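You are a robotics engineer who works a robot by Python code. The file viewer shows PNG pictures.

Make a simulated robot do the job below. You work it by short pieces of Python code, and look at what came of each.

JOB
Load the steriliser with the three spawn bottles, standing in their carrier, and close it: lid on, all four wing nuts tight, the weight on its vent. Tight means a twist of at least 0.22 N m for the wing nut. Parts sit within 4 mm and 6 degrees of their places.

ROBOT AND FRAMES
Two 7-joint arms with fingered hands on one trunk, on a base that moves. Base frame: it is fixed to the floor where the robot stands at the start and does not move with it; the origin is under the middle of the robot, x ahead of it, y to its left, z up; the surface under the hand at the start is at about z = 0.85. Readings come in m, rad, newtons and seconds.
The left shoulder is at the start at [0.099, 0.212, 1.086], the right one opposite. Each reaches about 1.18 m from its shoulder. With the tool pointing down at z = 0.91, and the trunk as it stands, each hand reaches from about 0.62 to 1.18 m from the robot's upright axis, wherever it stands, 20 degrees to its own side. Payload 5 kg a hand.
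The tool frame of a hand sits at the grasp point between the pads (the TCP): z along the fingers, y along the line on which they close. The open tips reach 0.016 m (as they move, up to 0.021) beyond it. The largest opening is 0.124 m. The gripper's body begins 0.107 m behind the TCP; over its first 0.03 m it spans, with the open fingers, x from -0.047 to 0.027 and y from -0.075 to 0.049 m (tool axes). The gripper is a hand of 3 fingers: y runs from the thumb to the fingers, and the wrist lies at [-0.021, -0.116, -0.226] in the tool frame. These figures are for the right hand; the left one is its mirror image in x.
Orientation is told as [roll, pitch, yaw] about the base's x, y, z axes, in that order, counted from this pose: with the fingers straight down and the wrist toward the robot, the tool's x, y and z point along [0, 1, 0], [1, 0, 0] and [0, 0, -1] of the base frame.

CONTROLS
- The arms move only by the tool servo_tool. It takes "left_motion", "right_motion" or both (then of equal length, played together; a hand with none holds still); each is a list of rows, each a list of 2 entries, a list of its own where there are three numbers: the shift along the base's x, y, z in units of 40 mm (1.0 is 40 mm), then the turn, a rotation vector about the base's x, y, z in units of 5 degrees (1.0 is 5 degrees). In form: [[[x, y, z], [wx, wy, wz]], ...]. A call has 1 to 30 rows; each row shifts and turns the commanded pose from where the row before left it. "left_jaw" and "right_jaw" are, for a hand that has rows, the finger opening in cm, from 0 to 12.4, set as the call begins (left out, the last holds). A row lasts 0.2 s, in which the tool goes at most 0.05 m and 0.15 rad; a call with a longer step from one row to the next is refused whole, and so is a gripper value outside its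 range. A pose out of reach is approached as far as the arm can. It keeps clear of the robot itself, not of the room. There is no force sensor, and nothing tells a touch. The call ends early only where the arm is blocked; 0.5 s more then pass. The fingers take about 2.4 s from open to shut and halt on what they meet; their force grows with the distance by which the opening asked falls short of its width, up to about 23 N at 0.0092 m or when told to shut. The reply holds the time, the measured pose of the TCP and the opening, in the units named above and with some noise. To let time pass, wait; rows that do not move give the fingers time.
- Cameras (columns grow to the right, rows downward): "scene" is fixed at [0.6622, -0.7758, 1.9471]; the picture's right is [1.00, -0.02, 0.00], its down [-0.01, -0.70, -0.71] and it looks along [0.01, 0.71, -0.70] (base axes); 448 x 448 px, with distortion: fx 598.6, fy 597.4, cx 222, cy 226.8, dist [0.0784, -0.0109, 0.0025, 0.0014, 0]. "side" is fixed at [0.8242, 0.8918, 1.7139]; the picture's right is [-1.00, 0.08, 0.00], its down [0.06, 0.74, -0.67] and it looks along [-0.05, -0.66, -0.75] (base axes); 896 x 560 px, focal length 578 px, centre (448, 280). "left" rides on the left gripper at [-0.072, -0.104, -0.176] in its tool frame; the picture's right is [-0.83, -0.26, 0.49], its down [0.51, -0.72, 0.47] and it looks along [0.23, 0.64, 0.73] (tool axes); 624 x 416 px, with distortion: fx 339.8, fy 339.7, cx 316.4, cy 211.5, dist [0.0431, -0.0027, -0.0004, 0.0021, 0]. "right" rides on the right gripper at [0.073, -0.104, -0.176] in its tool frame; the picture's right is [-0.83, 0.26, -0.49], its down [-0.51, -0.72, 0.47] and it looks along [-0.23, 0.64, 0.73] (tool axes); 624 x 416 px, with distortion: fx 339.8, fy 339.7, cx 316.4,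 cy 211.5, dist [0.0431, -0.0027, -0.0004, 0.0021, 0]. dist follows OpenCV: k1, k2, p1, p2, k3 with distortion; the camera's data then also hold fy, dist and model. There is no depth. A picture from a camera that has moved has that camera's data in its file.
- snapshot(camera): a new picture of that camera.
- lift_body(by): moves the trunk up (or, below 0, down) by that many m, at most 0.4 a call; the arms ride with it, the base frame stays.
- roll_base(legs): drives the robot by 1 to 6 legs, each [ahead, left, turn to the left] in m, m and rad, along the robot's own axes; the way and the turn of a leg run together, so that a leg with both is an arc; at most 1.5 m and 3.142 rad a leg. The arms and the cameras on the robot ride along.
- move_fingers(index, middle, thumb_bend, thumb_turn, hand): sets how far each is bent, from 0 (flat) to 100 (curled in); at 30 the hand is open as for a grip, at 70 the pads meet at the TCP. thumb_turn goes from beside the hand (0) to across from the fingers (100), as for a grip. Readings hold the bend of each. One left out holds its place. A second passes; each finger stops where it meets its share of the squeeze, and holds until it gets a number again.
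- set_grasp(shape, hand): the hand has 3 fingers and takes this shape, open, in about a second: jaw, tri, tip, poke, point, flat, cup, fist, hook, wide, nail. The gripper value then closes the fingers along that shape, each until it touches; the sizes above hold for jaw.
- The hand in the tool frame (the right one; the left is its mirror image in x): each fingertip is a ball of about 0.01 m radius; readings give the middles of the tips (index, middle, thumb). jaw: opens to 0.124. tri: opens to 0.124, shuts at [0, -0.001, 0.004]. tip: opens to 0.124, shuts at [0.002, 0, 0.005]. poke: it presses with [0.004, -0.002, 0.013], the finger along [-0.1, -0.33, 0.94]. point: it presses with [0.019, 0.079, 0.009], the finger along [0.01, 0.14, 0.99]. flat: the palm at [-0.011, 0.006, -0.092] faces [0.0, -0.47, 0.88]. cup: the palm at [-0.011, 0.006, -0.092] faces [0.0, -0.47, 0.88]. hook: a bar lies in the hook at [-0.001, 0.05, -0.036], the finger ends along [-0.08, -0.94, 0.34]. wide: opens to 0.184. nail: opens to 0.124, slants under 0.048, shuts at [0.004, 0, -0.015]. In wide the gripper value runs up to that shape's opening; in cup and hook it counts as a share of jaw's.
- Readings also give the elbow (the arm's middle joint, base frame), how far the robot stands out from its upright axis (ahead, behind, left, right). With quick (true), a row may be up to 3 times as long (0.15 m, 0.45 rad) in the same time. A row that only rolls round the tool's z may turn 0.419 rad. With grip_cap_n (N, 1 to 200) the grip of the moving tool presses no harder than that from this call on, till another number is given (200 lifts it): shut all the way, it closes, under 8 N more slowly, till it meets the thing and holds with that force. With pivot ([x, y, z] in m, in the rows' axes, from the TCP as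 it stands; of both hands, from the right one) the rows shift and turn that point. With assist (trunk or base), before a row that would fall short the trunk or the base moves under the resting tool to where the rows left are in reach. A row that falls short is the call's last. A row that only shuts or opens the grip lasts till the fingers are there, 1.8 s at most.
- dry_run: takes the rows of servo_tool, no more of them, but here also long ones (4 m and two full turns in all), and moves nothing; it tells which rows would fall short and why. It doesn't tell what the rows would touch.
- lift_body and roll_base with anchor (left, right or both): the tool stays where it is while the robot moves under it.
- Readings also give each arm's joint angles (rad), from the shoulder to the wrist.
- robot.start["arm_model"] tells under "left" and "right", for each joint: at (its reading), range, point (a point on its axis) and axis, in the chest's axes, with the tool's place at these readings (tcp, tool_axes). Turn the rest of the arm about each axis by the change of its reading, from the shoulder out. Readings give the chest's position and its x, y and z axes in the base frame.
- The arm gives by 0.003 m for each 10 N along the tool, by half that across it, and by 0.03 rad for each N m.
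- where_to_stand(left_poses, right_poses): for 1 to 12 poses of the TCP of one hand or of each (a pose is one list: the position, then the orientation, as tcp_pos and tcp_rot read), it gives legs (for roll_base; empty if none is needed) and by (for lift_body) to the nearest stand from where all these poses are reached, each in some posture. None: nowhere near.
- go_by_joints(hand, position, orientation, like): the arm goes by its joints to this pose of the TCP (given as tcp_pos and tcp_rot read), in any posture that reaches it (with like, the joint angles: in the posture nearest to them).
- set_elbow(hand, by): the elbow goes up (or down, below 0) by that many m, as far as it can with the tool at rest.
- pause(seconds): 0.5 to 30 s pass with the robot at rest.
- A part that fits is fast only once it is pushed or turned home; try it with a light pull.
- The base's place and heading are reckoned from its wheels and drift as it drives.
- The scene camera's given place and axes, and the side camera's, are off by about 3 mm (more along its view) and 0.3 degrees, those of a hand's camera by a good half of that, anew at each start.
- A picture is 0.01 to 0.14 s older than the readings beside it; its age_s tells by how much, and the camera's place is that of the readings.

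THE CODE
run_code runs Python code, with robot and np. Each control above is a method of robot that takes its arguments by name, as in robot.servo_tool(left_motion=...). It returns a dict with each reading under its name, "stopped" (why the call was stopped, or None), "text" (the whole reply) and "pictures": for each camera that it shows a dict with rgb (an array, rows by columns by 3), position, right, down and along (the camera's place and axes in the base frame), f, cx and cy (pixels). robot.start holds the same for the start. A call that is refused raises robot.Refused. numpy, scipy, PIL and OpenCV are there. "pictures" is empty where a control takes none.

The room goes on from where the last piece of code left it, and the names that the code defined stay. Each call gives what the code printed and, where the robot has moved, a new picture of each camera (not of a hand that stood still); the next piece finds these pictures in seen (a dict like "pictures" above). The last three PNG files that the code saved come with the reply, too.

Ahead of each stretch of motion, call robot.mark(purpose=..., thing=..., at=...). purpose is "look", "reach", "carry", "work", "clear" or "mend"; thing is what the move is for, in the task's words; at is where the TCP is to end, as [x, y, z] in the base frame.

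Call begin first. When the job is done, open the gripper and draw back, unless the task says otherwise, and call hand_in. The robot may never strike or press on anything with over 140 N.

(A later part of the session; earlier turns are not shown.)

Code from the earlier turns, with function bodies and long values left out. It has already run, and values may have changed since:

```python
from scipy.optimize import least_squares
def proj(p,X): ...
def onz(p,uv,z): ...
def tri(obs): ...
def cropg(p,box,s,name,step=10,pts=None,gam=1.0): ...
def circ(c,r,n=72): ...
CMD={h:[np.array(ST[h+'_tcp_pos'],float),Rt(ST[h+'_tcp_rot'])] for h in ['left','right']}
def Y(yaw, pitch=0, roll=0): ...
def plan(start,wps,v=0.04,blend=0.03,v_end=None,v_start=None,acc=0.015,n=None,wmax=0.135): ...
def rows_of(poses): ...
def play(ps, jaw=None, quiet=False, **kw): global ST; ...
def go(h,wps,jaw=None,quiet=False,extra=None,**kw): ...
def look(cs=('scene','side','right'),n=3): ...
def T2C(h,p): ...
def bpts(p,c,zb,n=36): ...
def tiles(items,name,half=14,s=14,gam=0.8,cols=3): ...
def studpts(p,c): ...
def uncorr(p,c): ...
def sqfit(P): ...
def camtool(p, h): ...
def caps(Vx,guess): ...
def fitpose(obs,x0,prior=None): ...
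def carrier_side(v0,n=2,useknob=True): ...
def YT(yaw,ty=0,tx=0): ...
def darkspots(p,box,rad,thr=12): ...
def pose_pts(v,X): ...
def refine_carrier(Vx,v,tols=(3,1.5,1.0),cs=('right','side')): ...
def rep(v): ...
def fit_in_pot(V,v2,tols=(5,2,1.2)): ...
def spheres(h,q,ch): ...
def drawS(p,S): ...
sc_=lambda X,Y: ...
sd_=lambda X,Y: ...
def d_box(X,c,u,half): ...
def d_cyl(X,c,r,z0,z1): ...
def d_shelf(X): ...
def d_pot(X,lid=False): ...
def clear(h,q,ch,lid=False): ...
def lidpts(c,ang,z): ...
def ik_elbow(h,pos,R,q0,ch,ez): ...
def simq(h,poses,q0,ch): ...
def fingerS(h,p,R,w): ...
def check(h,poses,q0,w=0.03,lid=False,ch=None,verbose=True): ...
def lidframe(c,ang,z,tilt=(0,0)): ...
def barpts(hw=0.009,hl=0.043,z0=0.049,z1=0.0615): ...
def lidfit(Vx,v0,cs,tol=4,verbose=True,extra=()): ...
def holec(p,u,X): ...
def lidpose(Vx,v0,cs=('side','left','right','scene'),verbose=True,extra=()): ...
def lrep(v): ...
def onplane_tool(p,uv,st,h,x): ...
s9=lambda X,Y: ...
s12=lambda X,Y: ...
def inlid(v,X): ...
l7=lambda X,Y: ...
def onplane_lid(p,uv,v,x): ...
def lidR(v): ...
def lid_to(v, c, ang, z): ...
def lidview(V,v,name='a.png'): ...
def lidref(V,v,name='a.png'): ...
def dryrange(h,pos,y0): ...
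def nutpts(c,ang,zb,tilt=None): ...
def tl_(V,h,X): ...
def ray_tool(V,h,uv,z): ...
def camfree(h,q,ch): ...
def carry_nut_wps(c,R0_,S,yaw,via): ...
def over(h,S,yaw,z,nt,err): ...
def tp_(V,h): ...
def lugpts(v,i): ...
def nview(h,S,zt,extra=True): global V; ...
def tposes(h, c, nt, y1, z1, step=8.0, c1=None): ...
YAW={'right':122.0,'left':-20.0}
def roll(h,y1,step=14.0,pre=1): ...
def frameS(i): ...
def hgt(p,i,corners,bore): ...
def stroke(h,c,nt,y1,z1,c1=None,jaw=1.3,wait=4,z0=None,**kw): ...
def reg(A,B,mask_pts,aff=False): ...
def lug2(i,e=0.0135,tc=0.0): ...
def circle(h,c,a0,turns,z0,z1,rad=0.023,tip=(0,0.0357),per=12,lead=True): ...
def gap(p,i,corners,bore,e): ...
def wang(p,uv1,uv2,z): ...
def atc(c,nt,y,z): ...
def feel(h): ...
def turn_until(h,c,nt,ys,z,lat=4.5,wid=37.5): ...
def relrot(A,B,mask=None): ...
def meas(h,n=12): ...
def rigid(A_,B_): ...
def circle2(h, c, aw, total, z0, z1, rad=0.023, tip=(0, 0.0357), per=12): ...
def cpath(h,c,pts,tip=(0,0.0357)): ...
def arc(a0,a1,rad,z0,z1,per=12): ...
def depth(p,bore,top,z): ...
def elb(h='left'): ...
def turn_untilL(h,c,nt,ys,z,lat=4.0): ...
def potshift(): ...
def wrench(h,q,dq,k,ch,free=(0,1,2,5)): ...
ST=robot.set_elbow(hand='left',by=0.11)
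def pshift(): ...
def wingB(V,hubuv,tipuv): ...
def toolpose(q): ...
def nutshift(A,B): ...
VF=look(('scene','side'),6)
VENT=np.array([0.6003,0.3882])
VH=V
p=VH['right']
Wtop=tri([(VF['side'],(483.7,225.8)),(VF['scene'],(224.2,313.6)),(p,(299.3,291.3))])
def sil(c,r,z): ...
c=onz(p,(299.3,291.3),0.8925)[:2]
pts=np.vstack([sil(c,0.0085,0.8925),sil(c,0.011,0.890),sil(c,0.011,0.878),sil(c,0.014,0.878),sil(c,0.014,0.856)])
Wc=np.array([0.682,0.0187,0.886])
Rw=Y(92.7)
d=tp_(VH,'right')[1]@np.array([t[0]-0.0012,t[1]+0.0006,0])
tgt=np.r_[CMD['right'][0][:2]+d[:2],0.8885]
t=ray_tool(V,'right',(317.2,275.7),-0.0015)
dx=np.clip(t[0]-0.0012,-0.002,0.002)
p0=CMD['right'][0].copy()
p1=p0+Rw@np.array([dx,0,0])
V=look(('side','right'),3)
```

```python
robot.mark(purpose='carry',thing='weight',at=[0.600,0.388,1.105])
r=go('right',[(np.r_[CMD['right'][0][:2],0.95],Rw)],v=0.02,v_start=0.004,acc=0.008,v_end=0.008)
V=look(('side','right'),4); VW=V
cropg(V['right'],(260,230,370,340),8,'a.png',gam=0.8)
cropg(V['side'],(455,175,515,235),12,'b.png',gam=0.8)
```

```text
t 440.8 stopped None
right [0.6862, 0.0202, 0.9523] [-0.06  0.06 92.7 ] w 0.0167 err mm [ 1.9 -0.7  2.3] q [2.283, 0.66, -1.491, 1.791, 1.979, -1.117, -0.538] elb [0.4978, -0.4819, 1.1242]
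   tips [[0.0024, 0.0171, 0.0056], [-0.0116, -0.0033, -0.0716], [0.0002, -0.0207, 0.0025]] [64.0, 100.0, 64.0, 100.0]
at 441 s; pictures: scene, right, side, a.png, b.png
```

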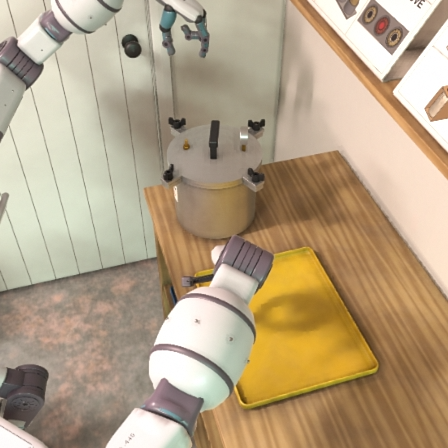

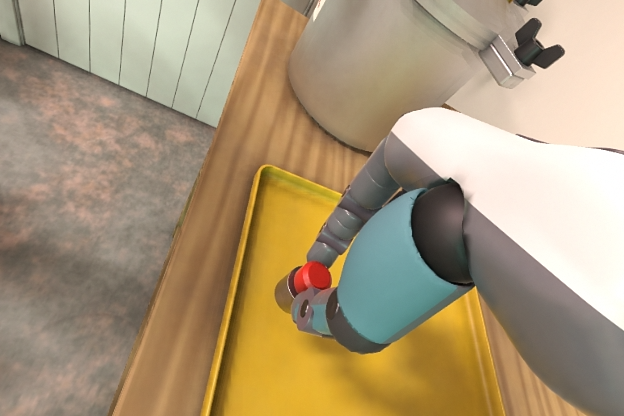

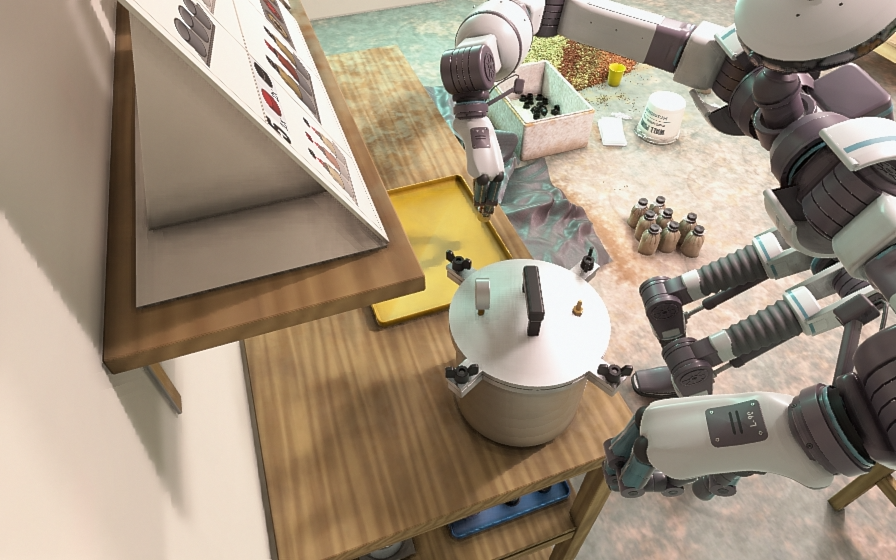

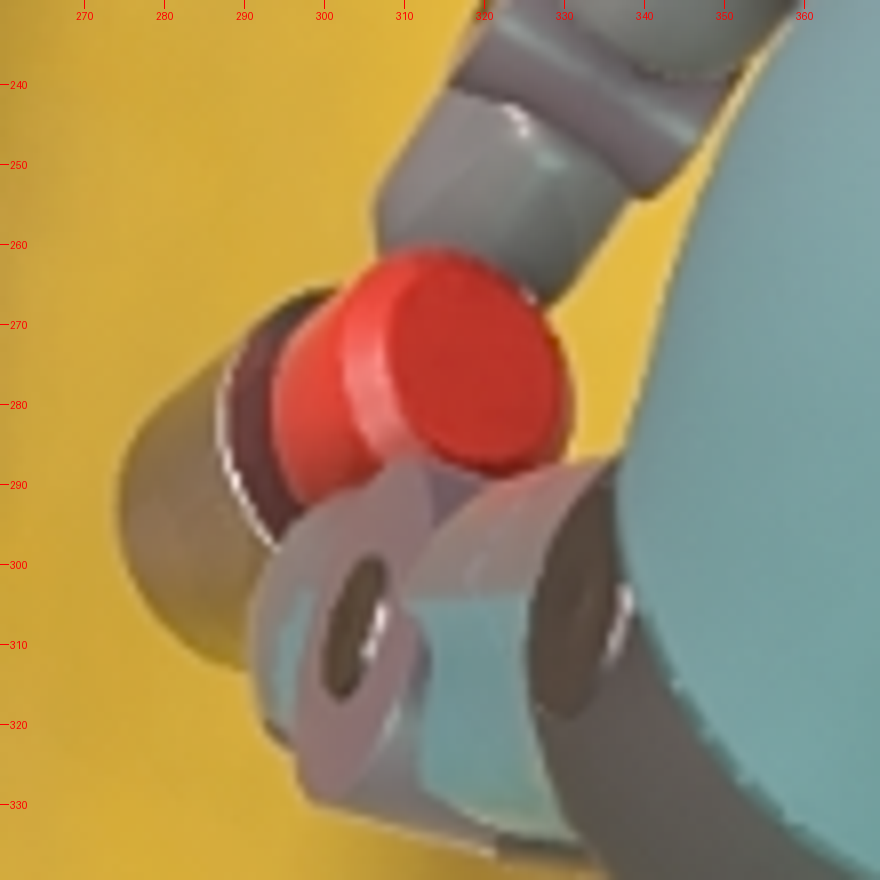

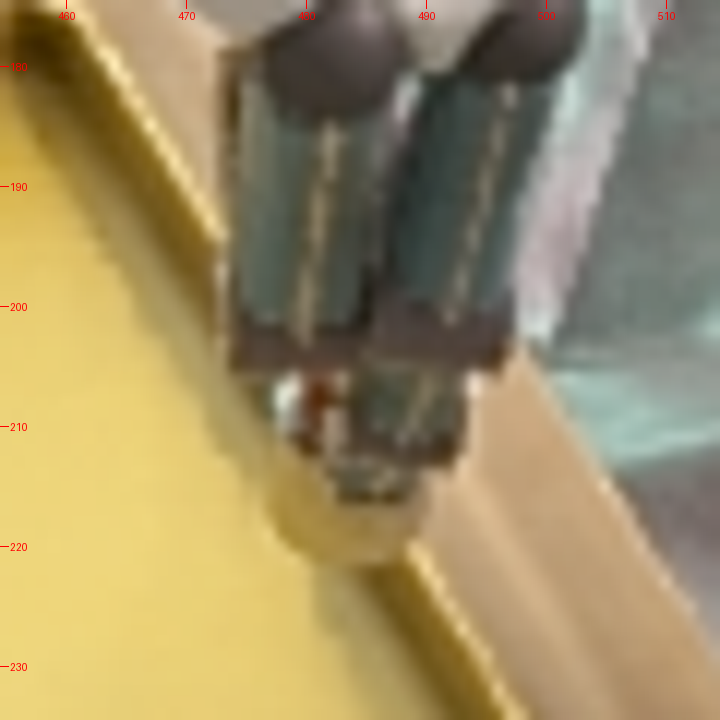

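```python
wt=ray_tool(VW,'right',(319,275),-0.0015); print('cap top in tool',wt)
yv=42; tgt=atc(VENT,wt,yv,1.153)[0]; print(tgt)
ps=plan(CMD['right'],[(np.array([0.672,0.05,1.10]),Y(82)),(np.array([0.612,0.28,1.18]),Y(52)),(tgt,Y(yv))],blend=0.07,v=0.035,acc=0.01)
check('right',ps,np.array(ST['right_joint angles']),w=0.02,lid=True)
print(min(d_pot(p-[0,0,0.025],True)-0.017 for p,_ in ps), np.degrees(np.arctan2(ps[-1][1][1,1],ps[-1][1][0,1])))
print(robot.dry_run(right_motion=rows_of(ps))['text'])
```

```text
cap top in tool [ 0.0014  0.0014 -0.0015]
[0.6001 0.3862 1.153 ]
ok True pot (np.float64(0.031), 'finger18') shelf (np.float64(0.239), 'hand17') end q [ 2.85 -0.06 -1.63  1.49  1.72 -1.1   0.92] elbow [ 0.4783 -0.1473  1.3733] rows 18
0.00600000000000013 42.0
every row is in reach
right fingertips at the last pose, as now bent (base frame): [[0.612, 0.399, 1.151], [0.607, 0.375, 1.227], [0.586, 0.373, 1.153]]
at 441 s; pictures: scene, side
```

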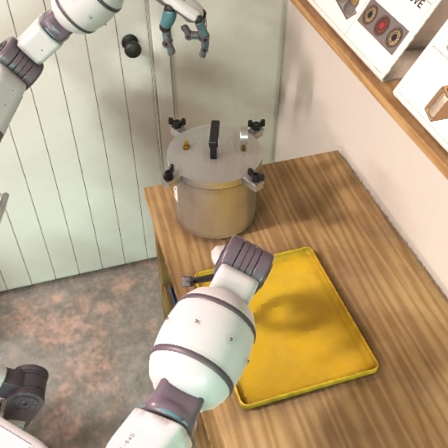

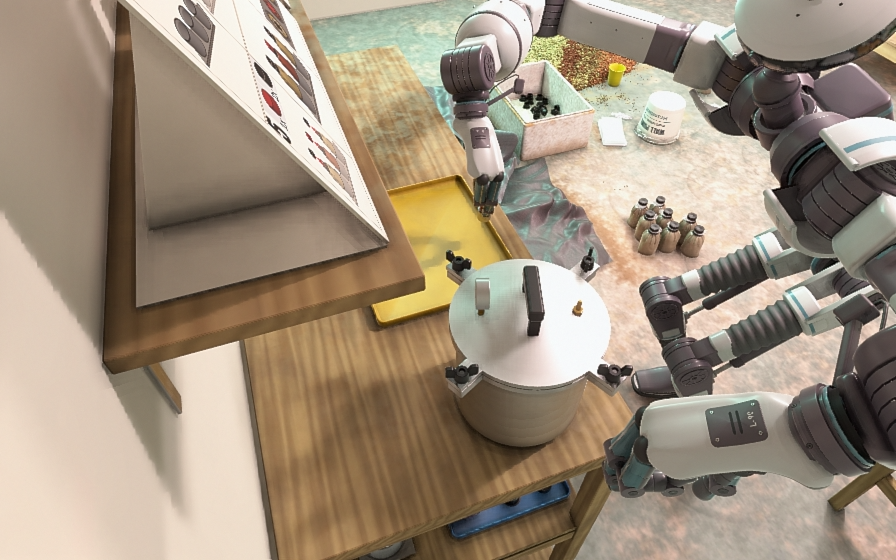

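```python
r=play({'right':ps}); YAW['right']=yv; elb('right')
V=look(('scene','side','right'),5); VV=V
cropg(V['right'],(235,240,355,350),8,'a.png',gam=0.9)
cropg(V['side'],(555,250,615,325),12,'b.png',gam=0.9)
```

```text
t 444.9 stopped None
right [0.5998, 0.3852, 1.1554] [ 0.17 -0.23 42.06] w 0.0167 err mm [-0.3 -1.   2.4] q [2.733, -0.059, -1.491, 1.491, 1.593, -1.234, 0.929] elb [0.5077, -0.1475, 1.3265]
   tips [[0.0024, 0.0171, 0.0056], [-0.0116, -0.0033, -0.0716], [0.0002, -0.0207, 0.0025]] [64.0, 100.0, 64.0, 100.0]
arm-pot (np.float64(0.238), 'fore') arm-shelf (np.float64(0.236), 'hand')
at 445 s; pictures: scene, right, side, a.png, b.png
```

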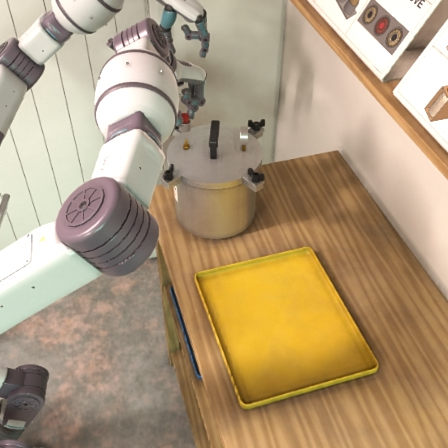

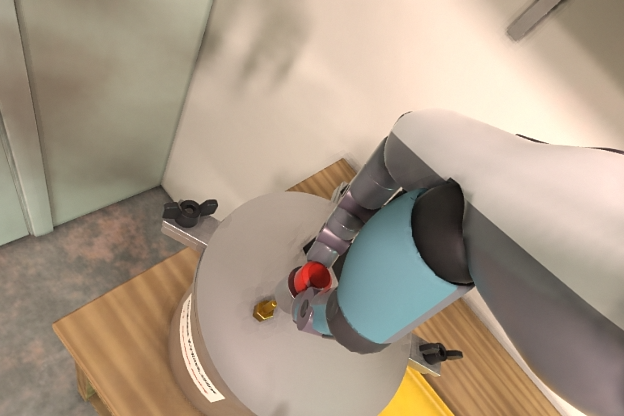

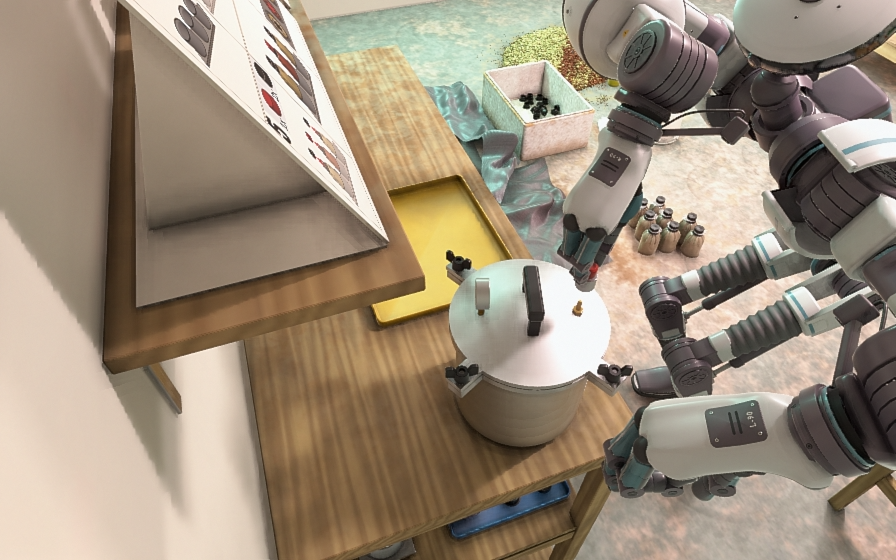

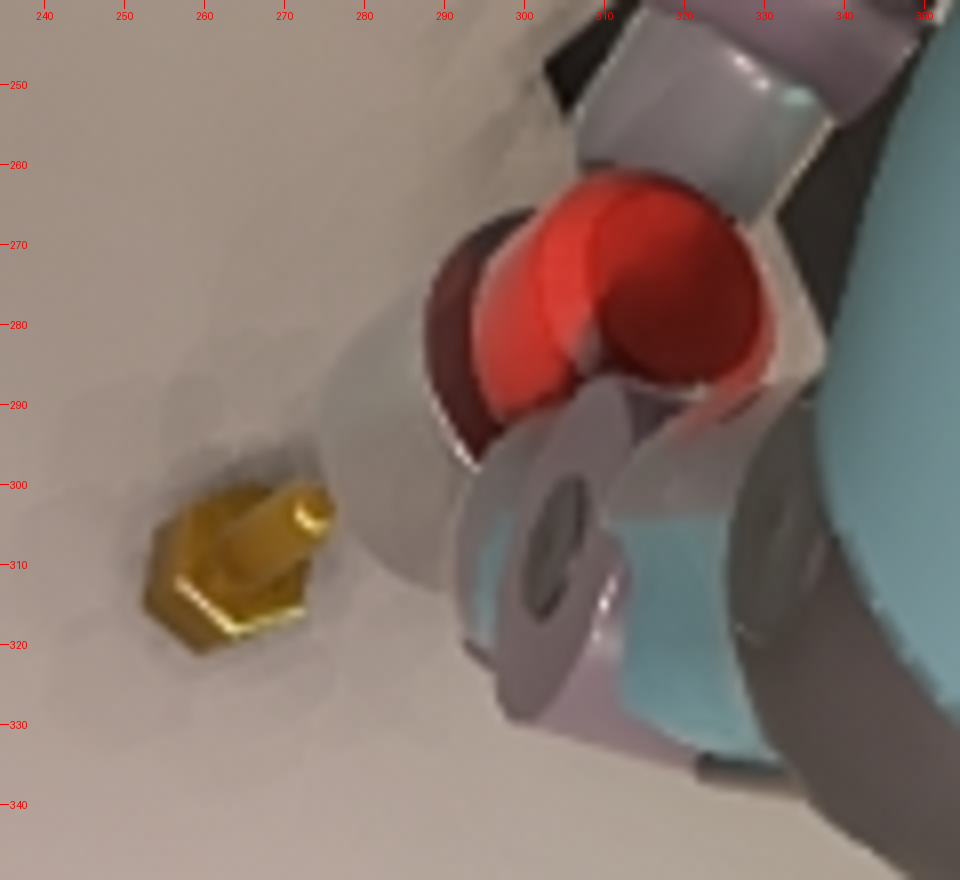

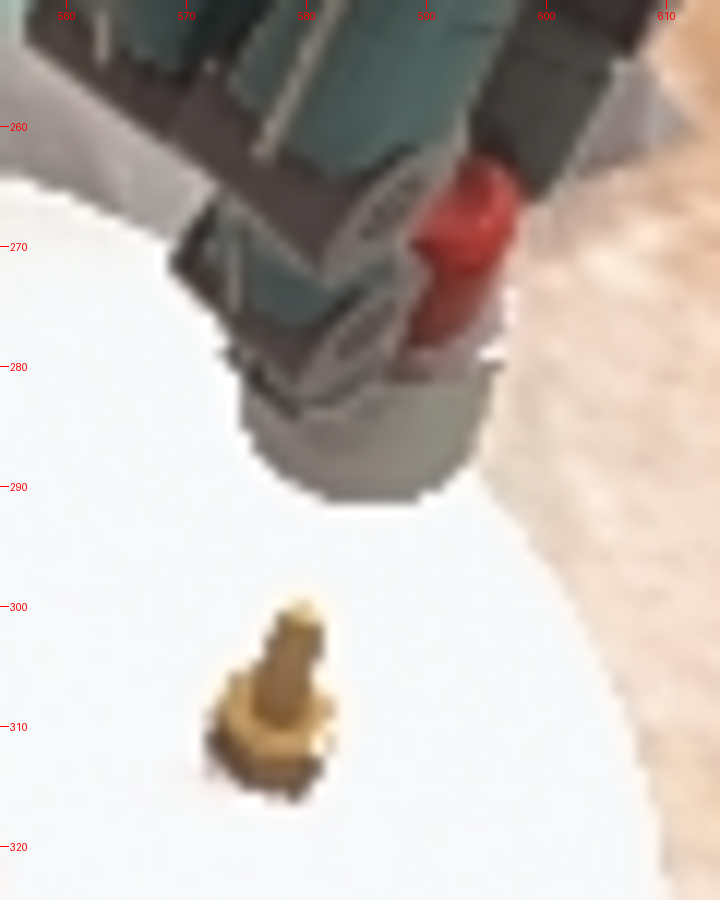

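```python
pr=VV['right']; ps_=VV['side']; pc_=VV['scene']
tipR=(273.6,303.2); tipS=(579.4,300.6); tipC=(185.7,139.4)
T=tri([(pr,tipR),(ps_,tipS)]); print('tip',T, tri([(pr,tipR),(ps_,tipS),(pc_,tipC)]))
print('base',tri([(pr,(264.8,309.3)),(ps_,(577.9,308.3))]))
# bottom-edge points of the weight
eR=[(274.2,293),(275,299),(277.5,304.3),(281,308.5),(285,311.5),(289.5,313)]
eS=[(574.4,283.5),(576,287.3),(579.5,290.3),(585,291.5),(590,290.3),(593.5,287.3)]
def res(x):
    c=x[:3]; out=[]
    for p,E in ((pr,eR),(ps_,eS)):
        P=proj(p,circ(c,x[3],720)); C=proj(p,c)[0]
        for e in E:
            d=np.linalg.norm(P-e,axis=1); i=d.argmin(); out.append(d[i]*np.sign(np.linalg.norm(np.array(e)-C)-np.linalg.norm(P[i]-C)))
    out.append((x[3]-0.0135)*1500)
    return out
f=least_squares(res,[0.6,0.388,1.121,0.0135],x_scale=1e-3,diff_step=1e-4); print(f.x,np.round(f.fun,1))
print('offset tip - weight',T[0]-f.x[:3])
p,R=tp_(VV,'right'); print('weight bottom from tool',p+R@np.array([wt[0],wt[1],0.0344]),'cap top',tri([(pr,(319,275.5)),(ps_,(590.5,266))]))
c=f.x[:3]
cropg(pr,(245,255,335,335),10,'a.png',pts=np.vstack([proj(pr,circ(c,f.x[3])),proj(pr,circ(c+[0,0,0.019],f.x[3])),proj(pr,circ(c+[0,0,0.0359],0.0085)),proj(pr,T[0])]))
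cropg(ps_,(560,255,610,320),14,'b.png',pts=np.vstack([proj(ps_,circ(c,f.x[3])),proj(ps_,circ(c+[0,0,0.019],f.x[3])),proj(ps_,circ(c+[0,0,0.0359],0.0085)),proj(ps_,T[0])]))
cropg(pc_,(168,105,208,155),18,'c.png',pts=np.vstack([proj(pc_,circ(c,f.x[3])),proj(pc_,circ(c+[0,0,0.0359],0.0085)),proj(pc_,T[0])]))
```

```text
tip (array([0.5999, 0.3893, 1.0877]), array([0.4, 0.1, 0.5, 0.5])) (array([0.6001, 0.3893, 1.0872]), array([ 0.4,  0.3,  0.3,  0.7, -0.4, -0.4]))
base (array([0.5992, 0.3893, 1.0707]), array([0.3, 0.1, 0.4, 0.3]))
[0.5985 0.3867 1.12   0.0133] [ 0.4  0.4  0.2  0.  -0.1 -0.5  0.3  0.1  0.1 -0.3 -0.9 -0.7 -0.2]
offset tip - weight [ 0.0013  0.0026 -0.0323]
weight bottom from tool [0.5997 0.3879 1.122 ] cap top (array([0.5986, 0.3875, 1.1589]), array([-0.4, -0.1, -0.5, -0.6]))
at 445 s; pictures: a.png, b.png, c.png
```

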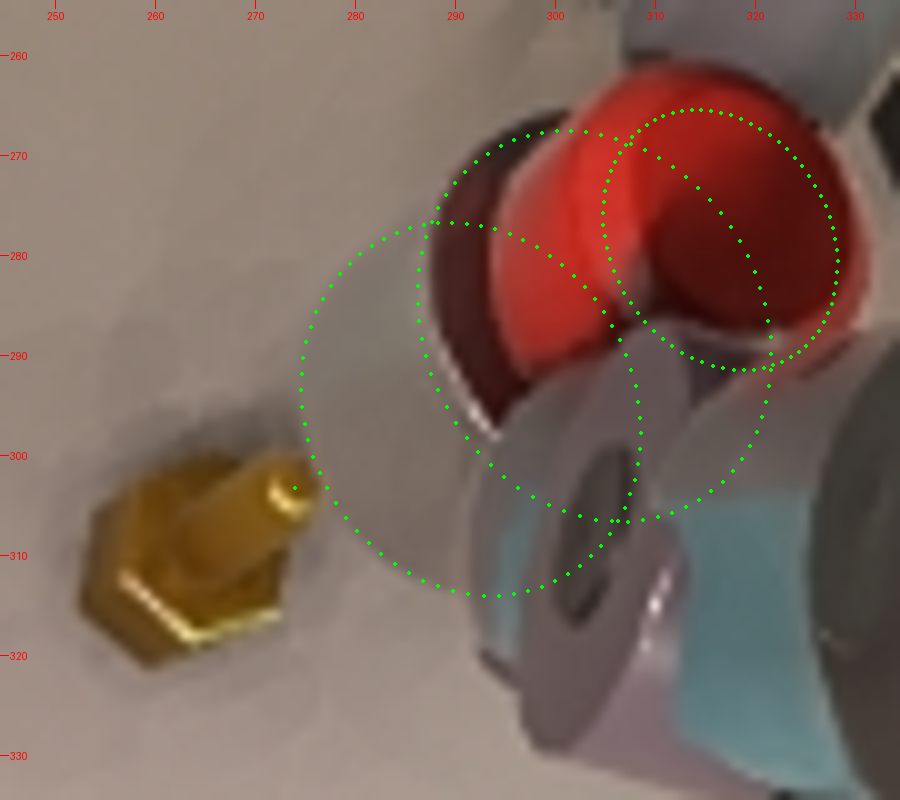

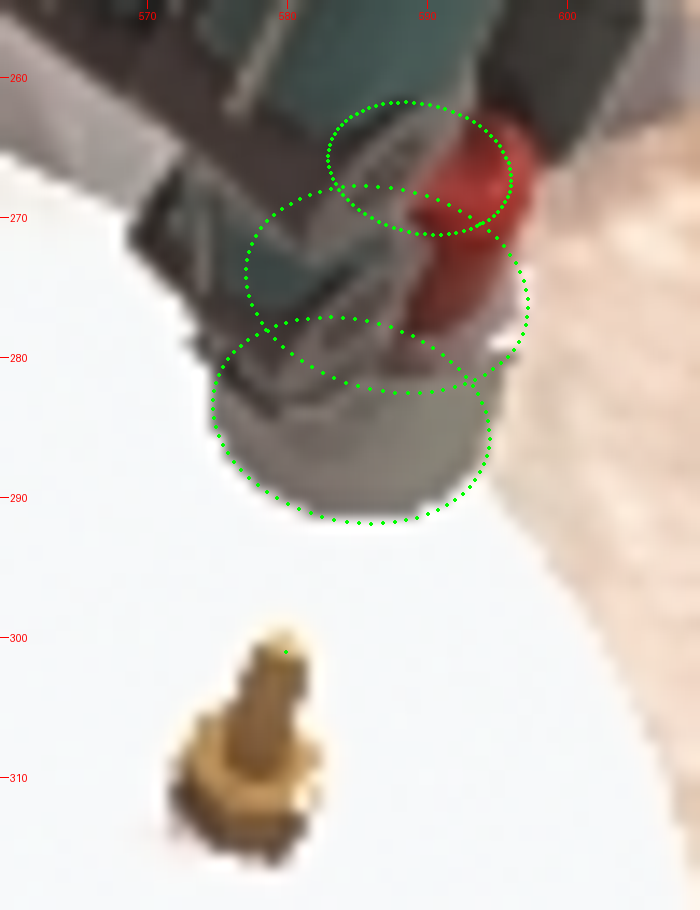

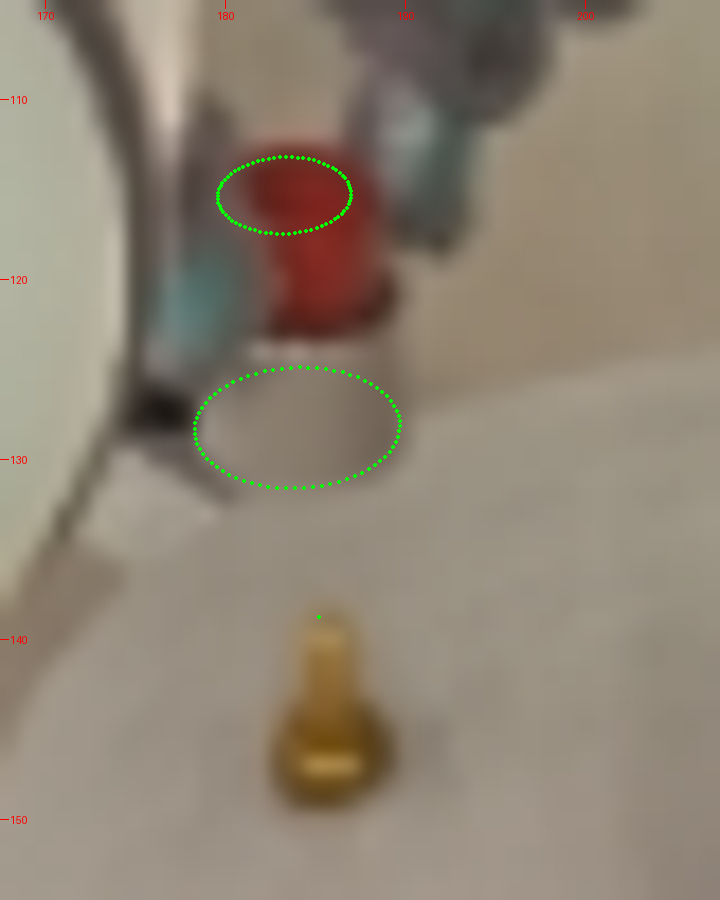

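```python
p0=CMD['right'][0].copy(); Rv=Y(yv)
r=go('right',[(p0+[0.0009,0.0021,-0.012],Rv),(p0+[0.0009,0.0021,-0.0285],Rv)],v=0.012,blend=0.005)
V=look(('scene','side','right'),5); VV2=V
cropg(V['right'],(245,255,335,335),10,'a.png',gam=0.9)
cropg(V['side'],(560,265,610,325),14,'b.png',gam=0.9,step=5)
cropg(V['scene'],(168,112,208,155),18,'c.png',step=5)
```

```text
t 445.8 stopped None
right [0.5996, 0.3891, 1.1273] [ 0.17 -0.23 42.06] w 0.0167 err mm [-1.4  0.8  2.8] q [2.71, -0.059, -1.524, 1.524, 1.562, -1.199, 0.963] elb [0.5139, -0.1471, 1.3219]
   tips [[0.0024, 0.0171, 0.0056], [-0.0116, -0.0033, -0.0716], [0.0002, -0.0207, 0.0025]] [64.0, 100.0, 64.0, 100.0]
at 446 s; pictures: scene, right, side, a.png, b.png, c.png
```

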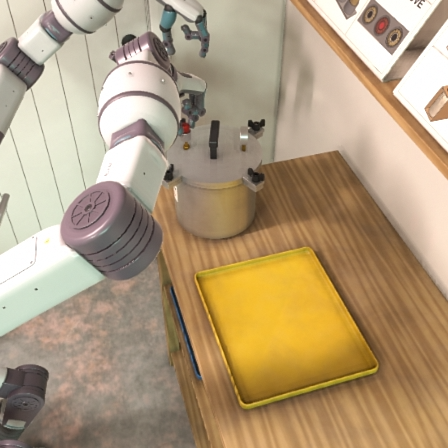

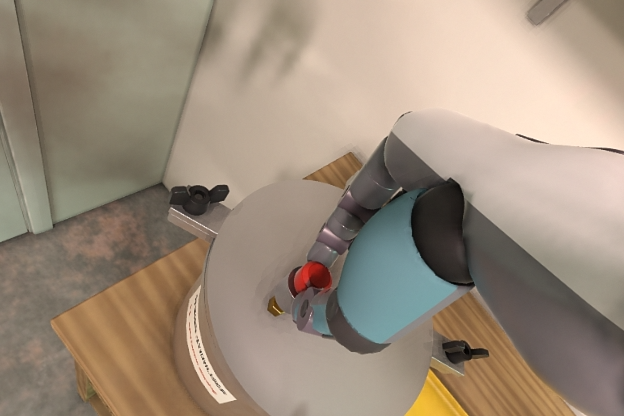

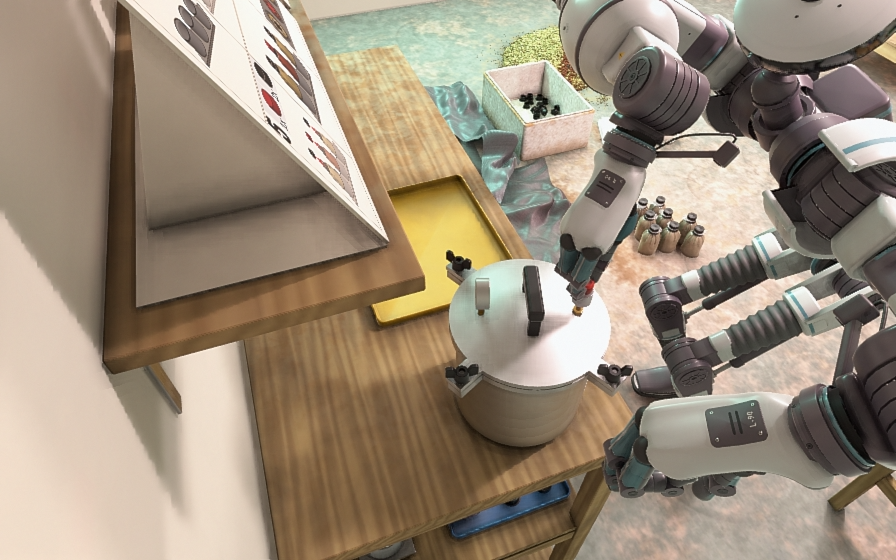

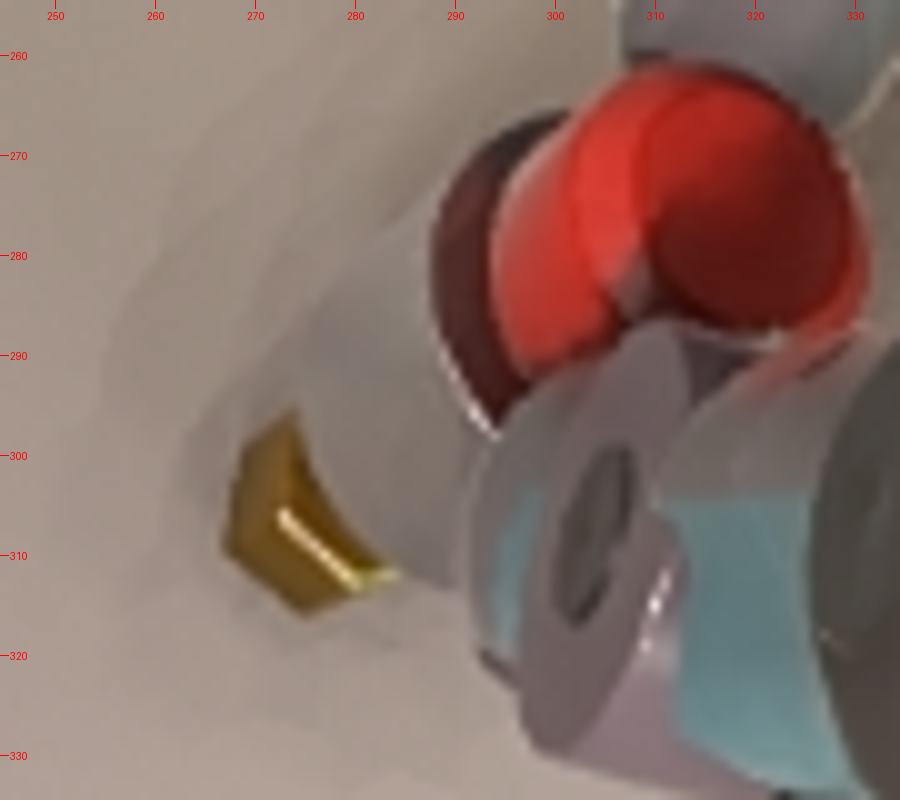

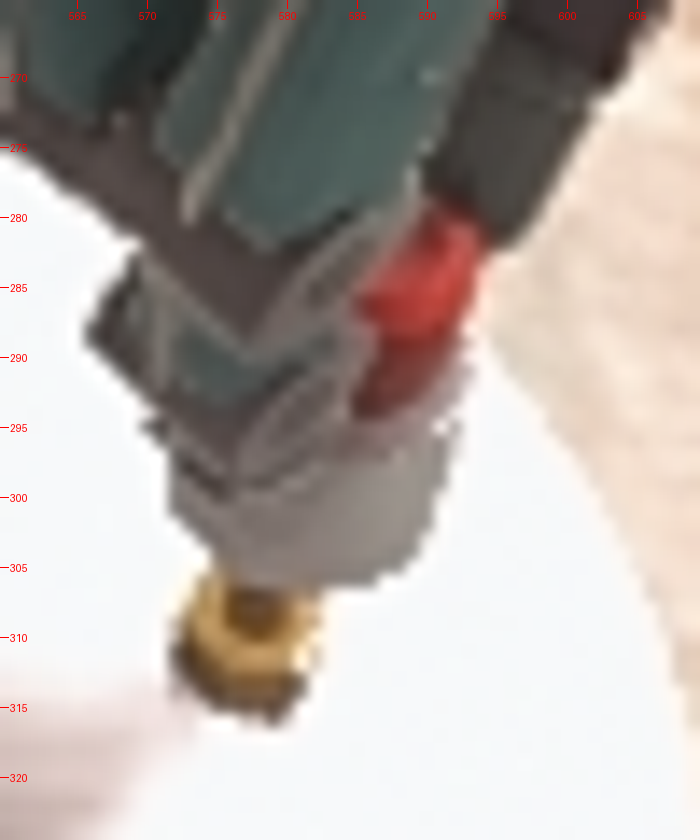

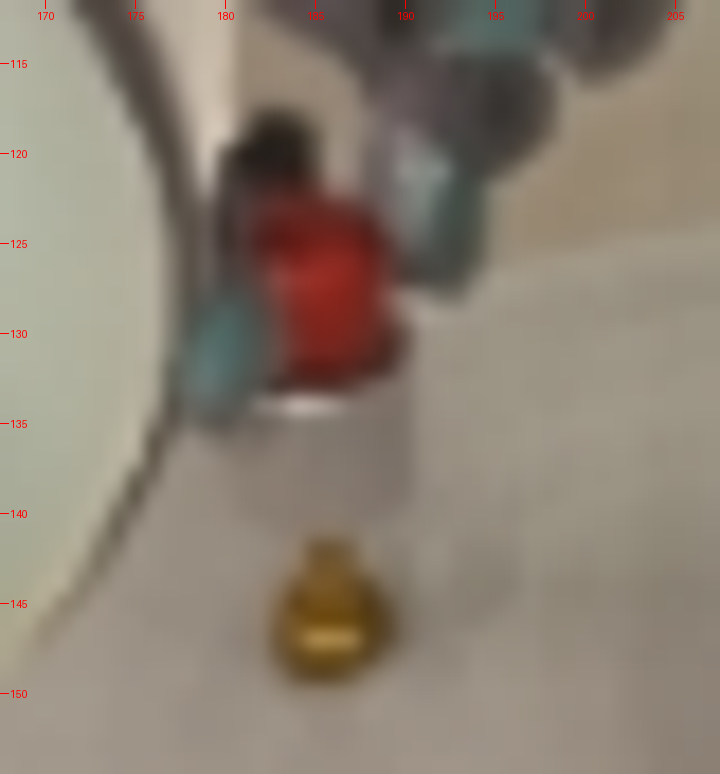

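```python
pr2=VV2['right']; ps2=VV2['side']
# hex corners as a reference, in the tool frame of each view
cs1=[(256.7,312.3),(263.8,318.6)]; cs2=[(272.3,305.6),(280.2,312.8)]
zh=1.0705
o1=[T[0][:2]-onz(pr,c_,zh)[:2] for c_ in cs1]
tip2=np.mean([onz(pr2,c_,zh)[:2]+o for c_,o in zip(cs2,o1)],0); print('tip by hand cam',tip2,[onz(pr2,c_,zh)[:2]+o for c_,o in zip(cs2,o1)])
wb_t=tl_(VV,'right',f.x[:3]); p,R=tp_(VV2,'right'); wb=p+R@wb_t; print('weight bottom by hand cam',wb,'offset',tip2-wb[:2])
eS2=[(571.4,300),(573,302.5),(576,305.3),(581,306.5),(586,306),(589.2,304),(590.5,300)]
def res2(x):
    c=np.r_[x,wb[2]]; P=proj(ps2,circ(c,0.0133,720)); C=proj(ps2,c)[0]; out=[]
    for e in eS2:
        d=np.linalg.norm(P-e,axis=1); i=d.argmin(); out.append(d[i]*np.sign(np.linalg.norm(np.array(e)-C)-np.linalg.norm(P[i]-C)))
    return out
g=least_squares(res2,wb[:2],x_scale=1e-3,diff_step=1e-4); print('side',g.x,np.round(g.fun,1),'offset',onz(ps2,tipS,1.0877)[:2]-g.x)
```

```text
tip by hand cam [0.5998 0.3884] [array([0.5997, 0.3886]), array([0.5998, 0.3883])]
weight bottom by hand cam [0.5985 0.3886 1.0906] offset [ 0.0013 -0.0002]
side [0.5989 0.3886] [ 0.1 -0.1  0.2 -0.1 -0.1  0.1  0.1] offset [ 0.0014 -0.0002]
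at 446 s; pictures: none, as the robot has not moved
```

```python
p0=CMD['right'][0].copy(); p1=p0+[0.0012,-0.0002,0]
r=play({'right':[(p0,Rv)]+[(p1-[0,0,dz],Rv) for dz in (0.0005,0.002,0.0045,0.0075,0.0105,0.013)]})
V=look(('scene','side','right'),4); VV3=V
cropg(V['right'],(245,255,335,335),10,'a.png',gam=0.9)
cropg(V['side'],(560,265,610,325),14,'b.png',gam=0.9,step=5)
cropg(V['scene'],(168,112,208,155),18,'c.png',step=5)
```

```text
t 447.3 stopped None
right [0.6025, 0.3882, 1.1144] [ 0.23 -0.29 42.06] w 0.0167 err mm [0.3 0.1 2.9] q [2.695, -0.058, -1.534, 1.538, 1.543, -1.19, 0.976] elb [0.5181, -0.1483, 1.3154]
   tips [[0.0024, 0.0171, 0.0056], [-0.0116, -0.0033, -0.0716], [0.0002, -0.0207, 0.0025]] [64.0, 100.0, 64.0, 100.0]
at 447 s; pictures: scene, right, side, a.png, b.png, c.png
```

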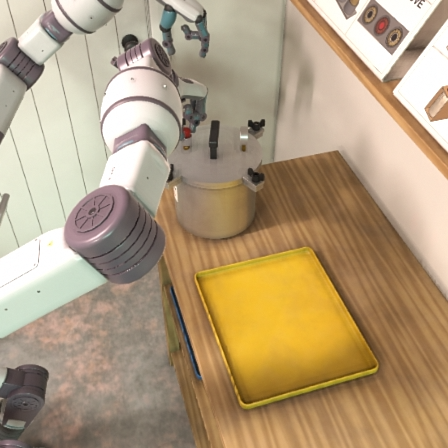

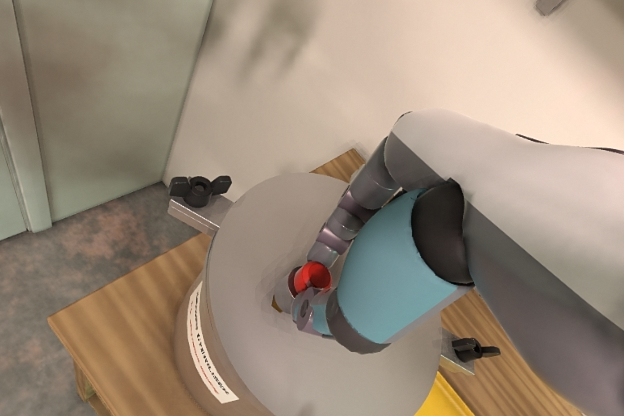

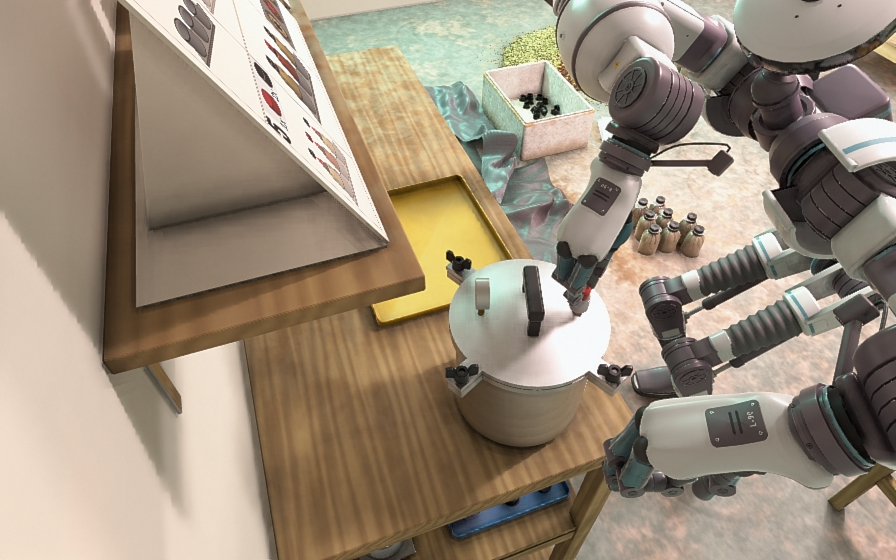

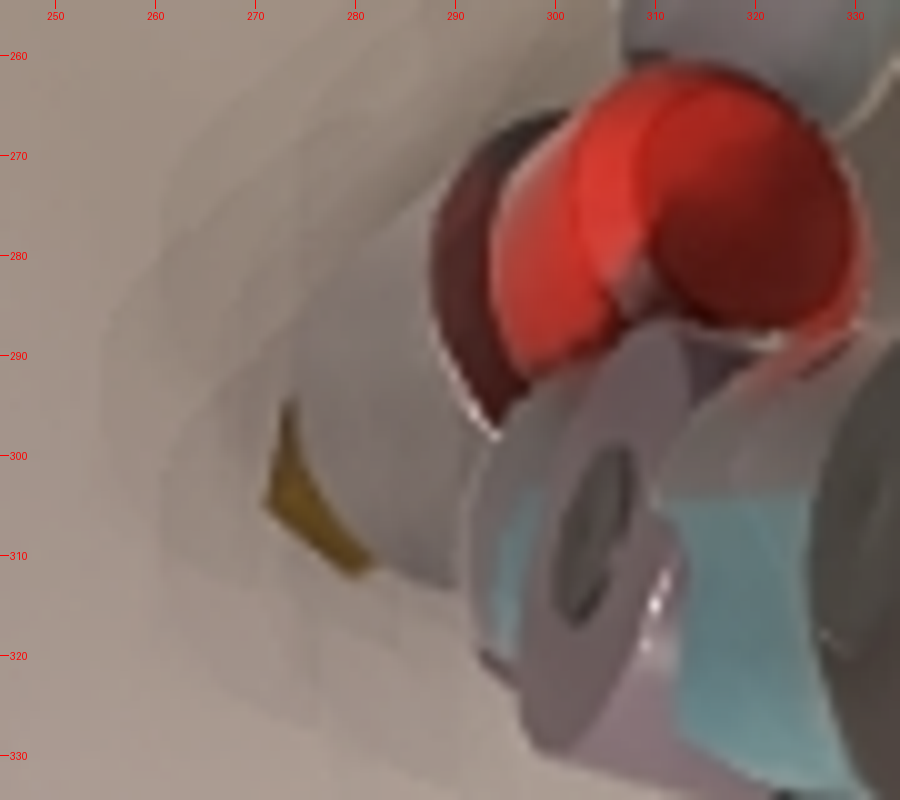

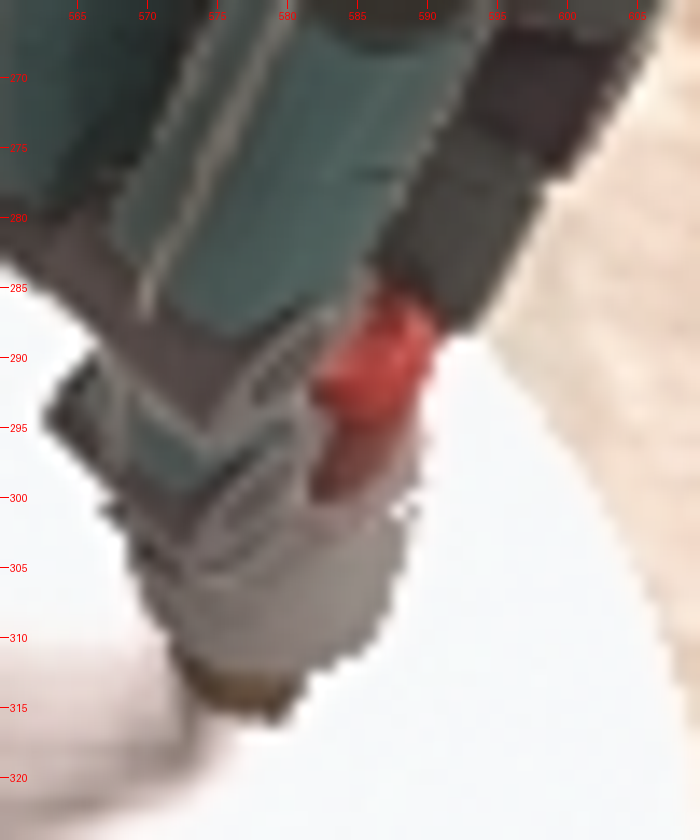

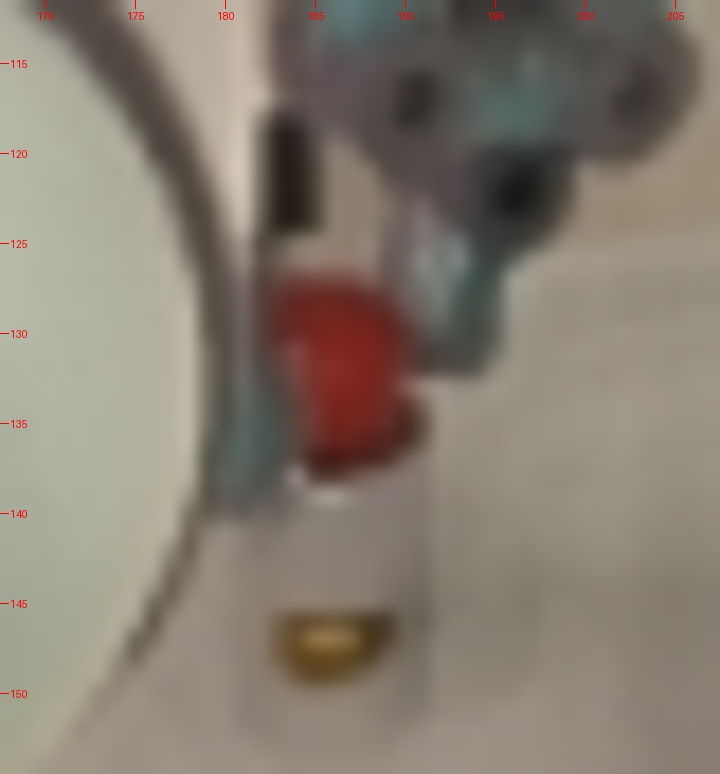

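```python
p0=CMD['right'][0].copy()
r=play({'right':[(p0,Rv)]+[(p0+[-0.0004,0,-dz],Rv) for dz in (0.002,0.0045,0.0065,0.0075)]})
V=look(('scene','side','right'),4); VV4=V
cropg(V['right'],(245,255,335,335),10,'a.png',gam=0.9)
cropg(V['side'],(560,265,610,325),14,'b.png',gam=0.9,step=5)
cropg(V['scene'],(168,112,208,155),18,'c.png',step=5)
print(reg(VV3['right'],VV4['right'],[(290,270),(305,260),(328,268),(325,285),(295,288)]))
```

```text
t 448.3 stopped None
right [0.6034, 0.3884, 1.1067] [ 0.23 -0.23 42.06] w 0.0167 err mm [1.6 0.3 2.7] q [2.688, -0.058, -1.539, 1.545, 1.532, -1.185, 0.984] elb [0.5179, -0.1468, 1.3096]
   tips [[0.0024, 0.0171, 0.0056], [-0.0116, -0.0033, -0.0716], [0.0002, -0.0207, 0.0025]] [64.0, 100.0, 64.0, 100.0]
(array([ 0.0778, -0.0416]), array([308.8622, 274.8996]), np.float64(1.9896622018334251))
at 448 s; pictures: scene, right, side, a.png, b.png, c.png
```

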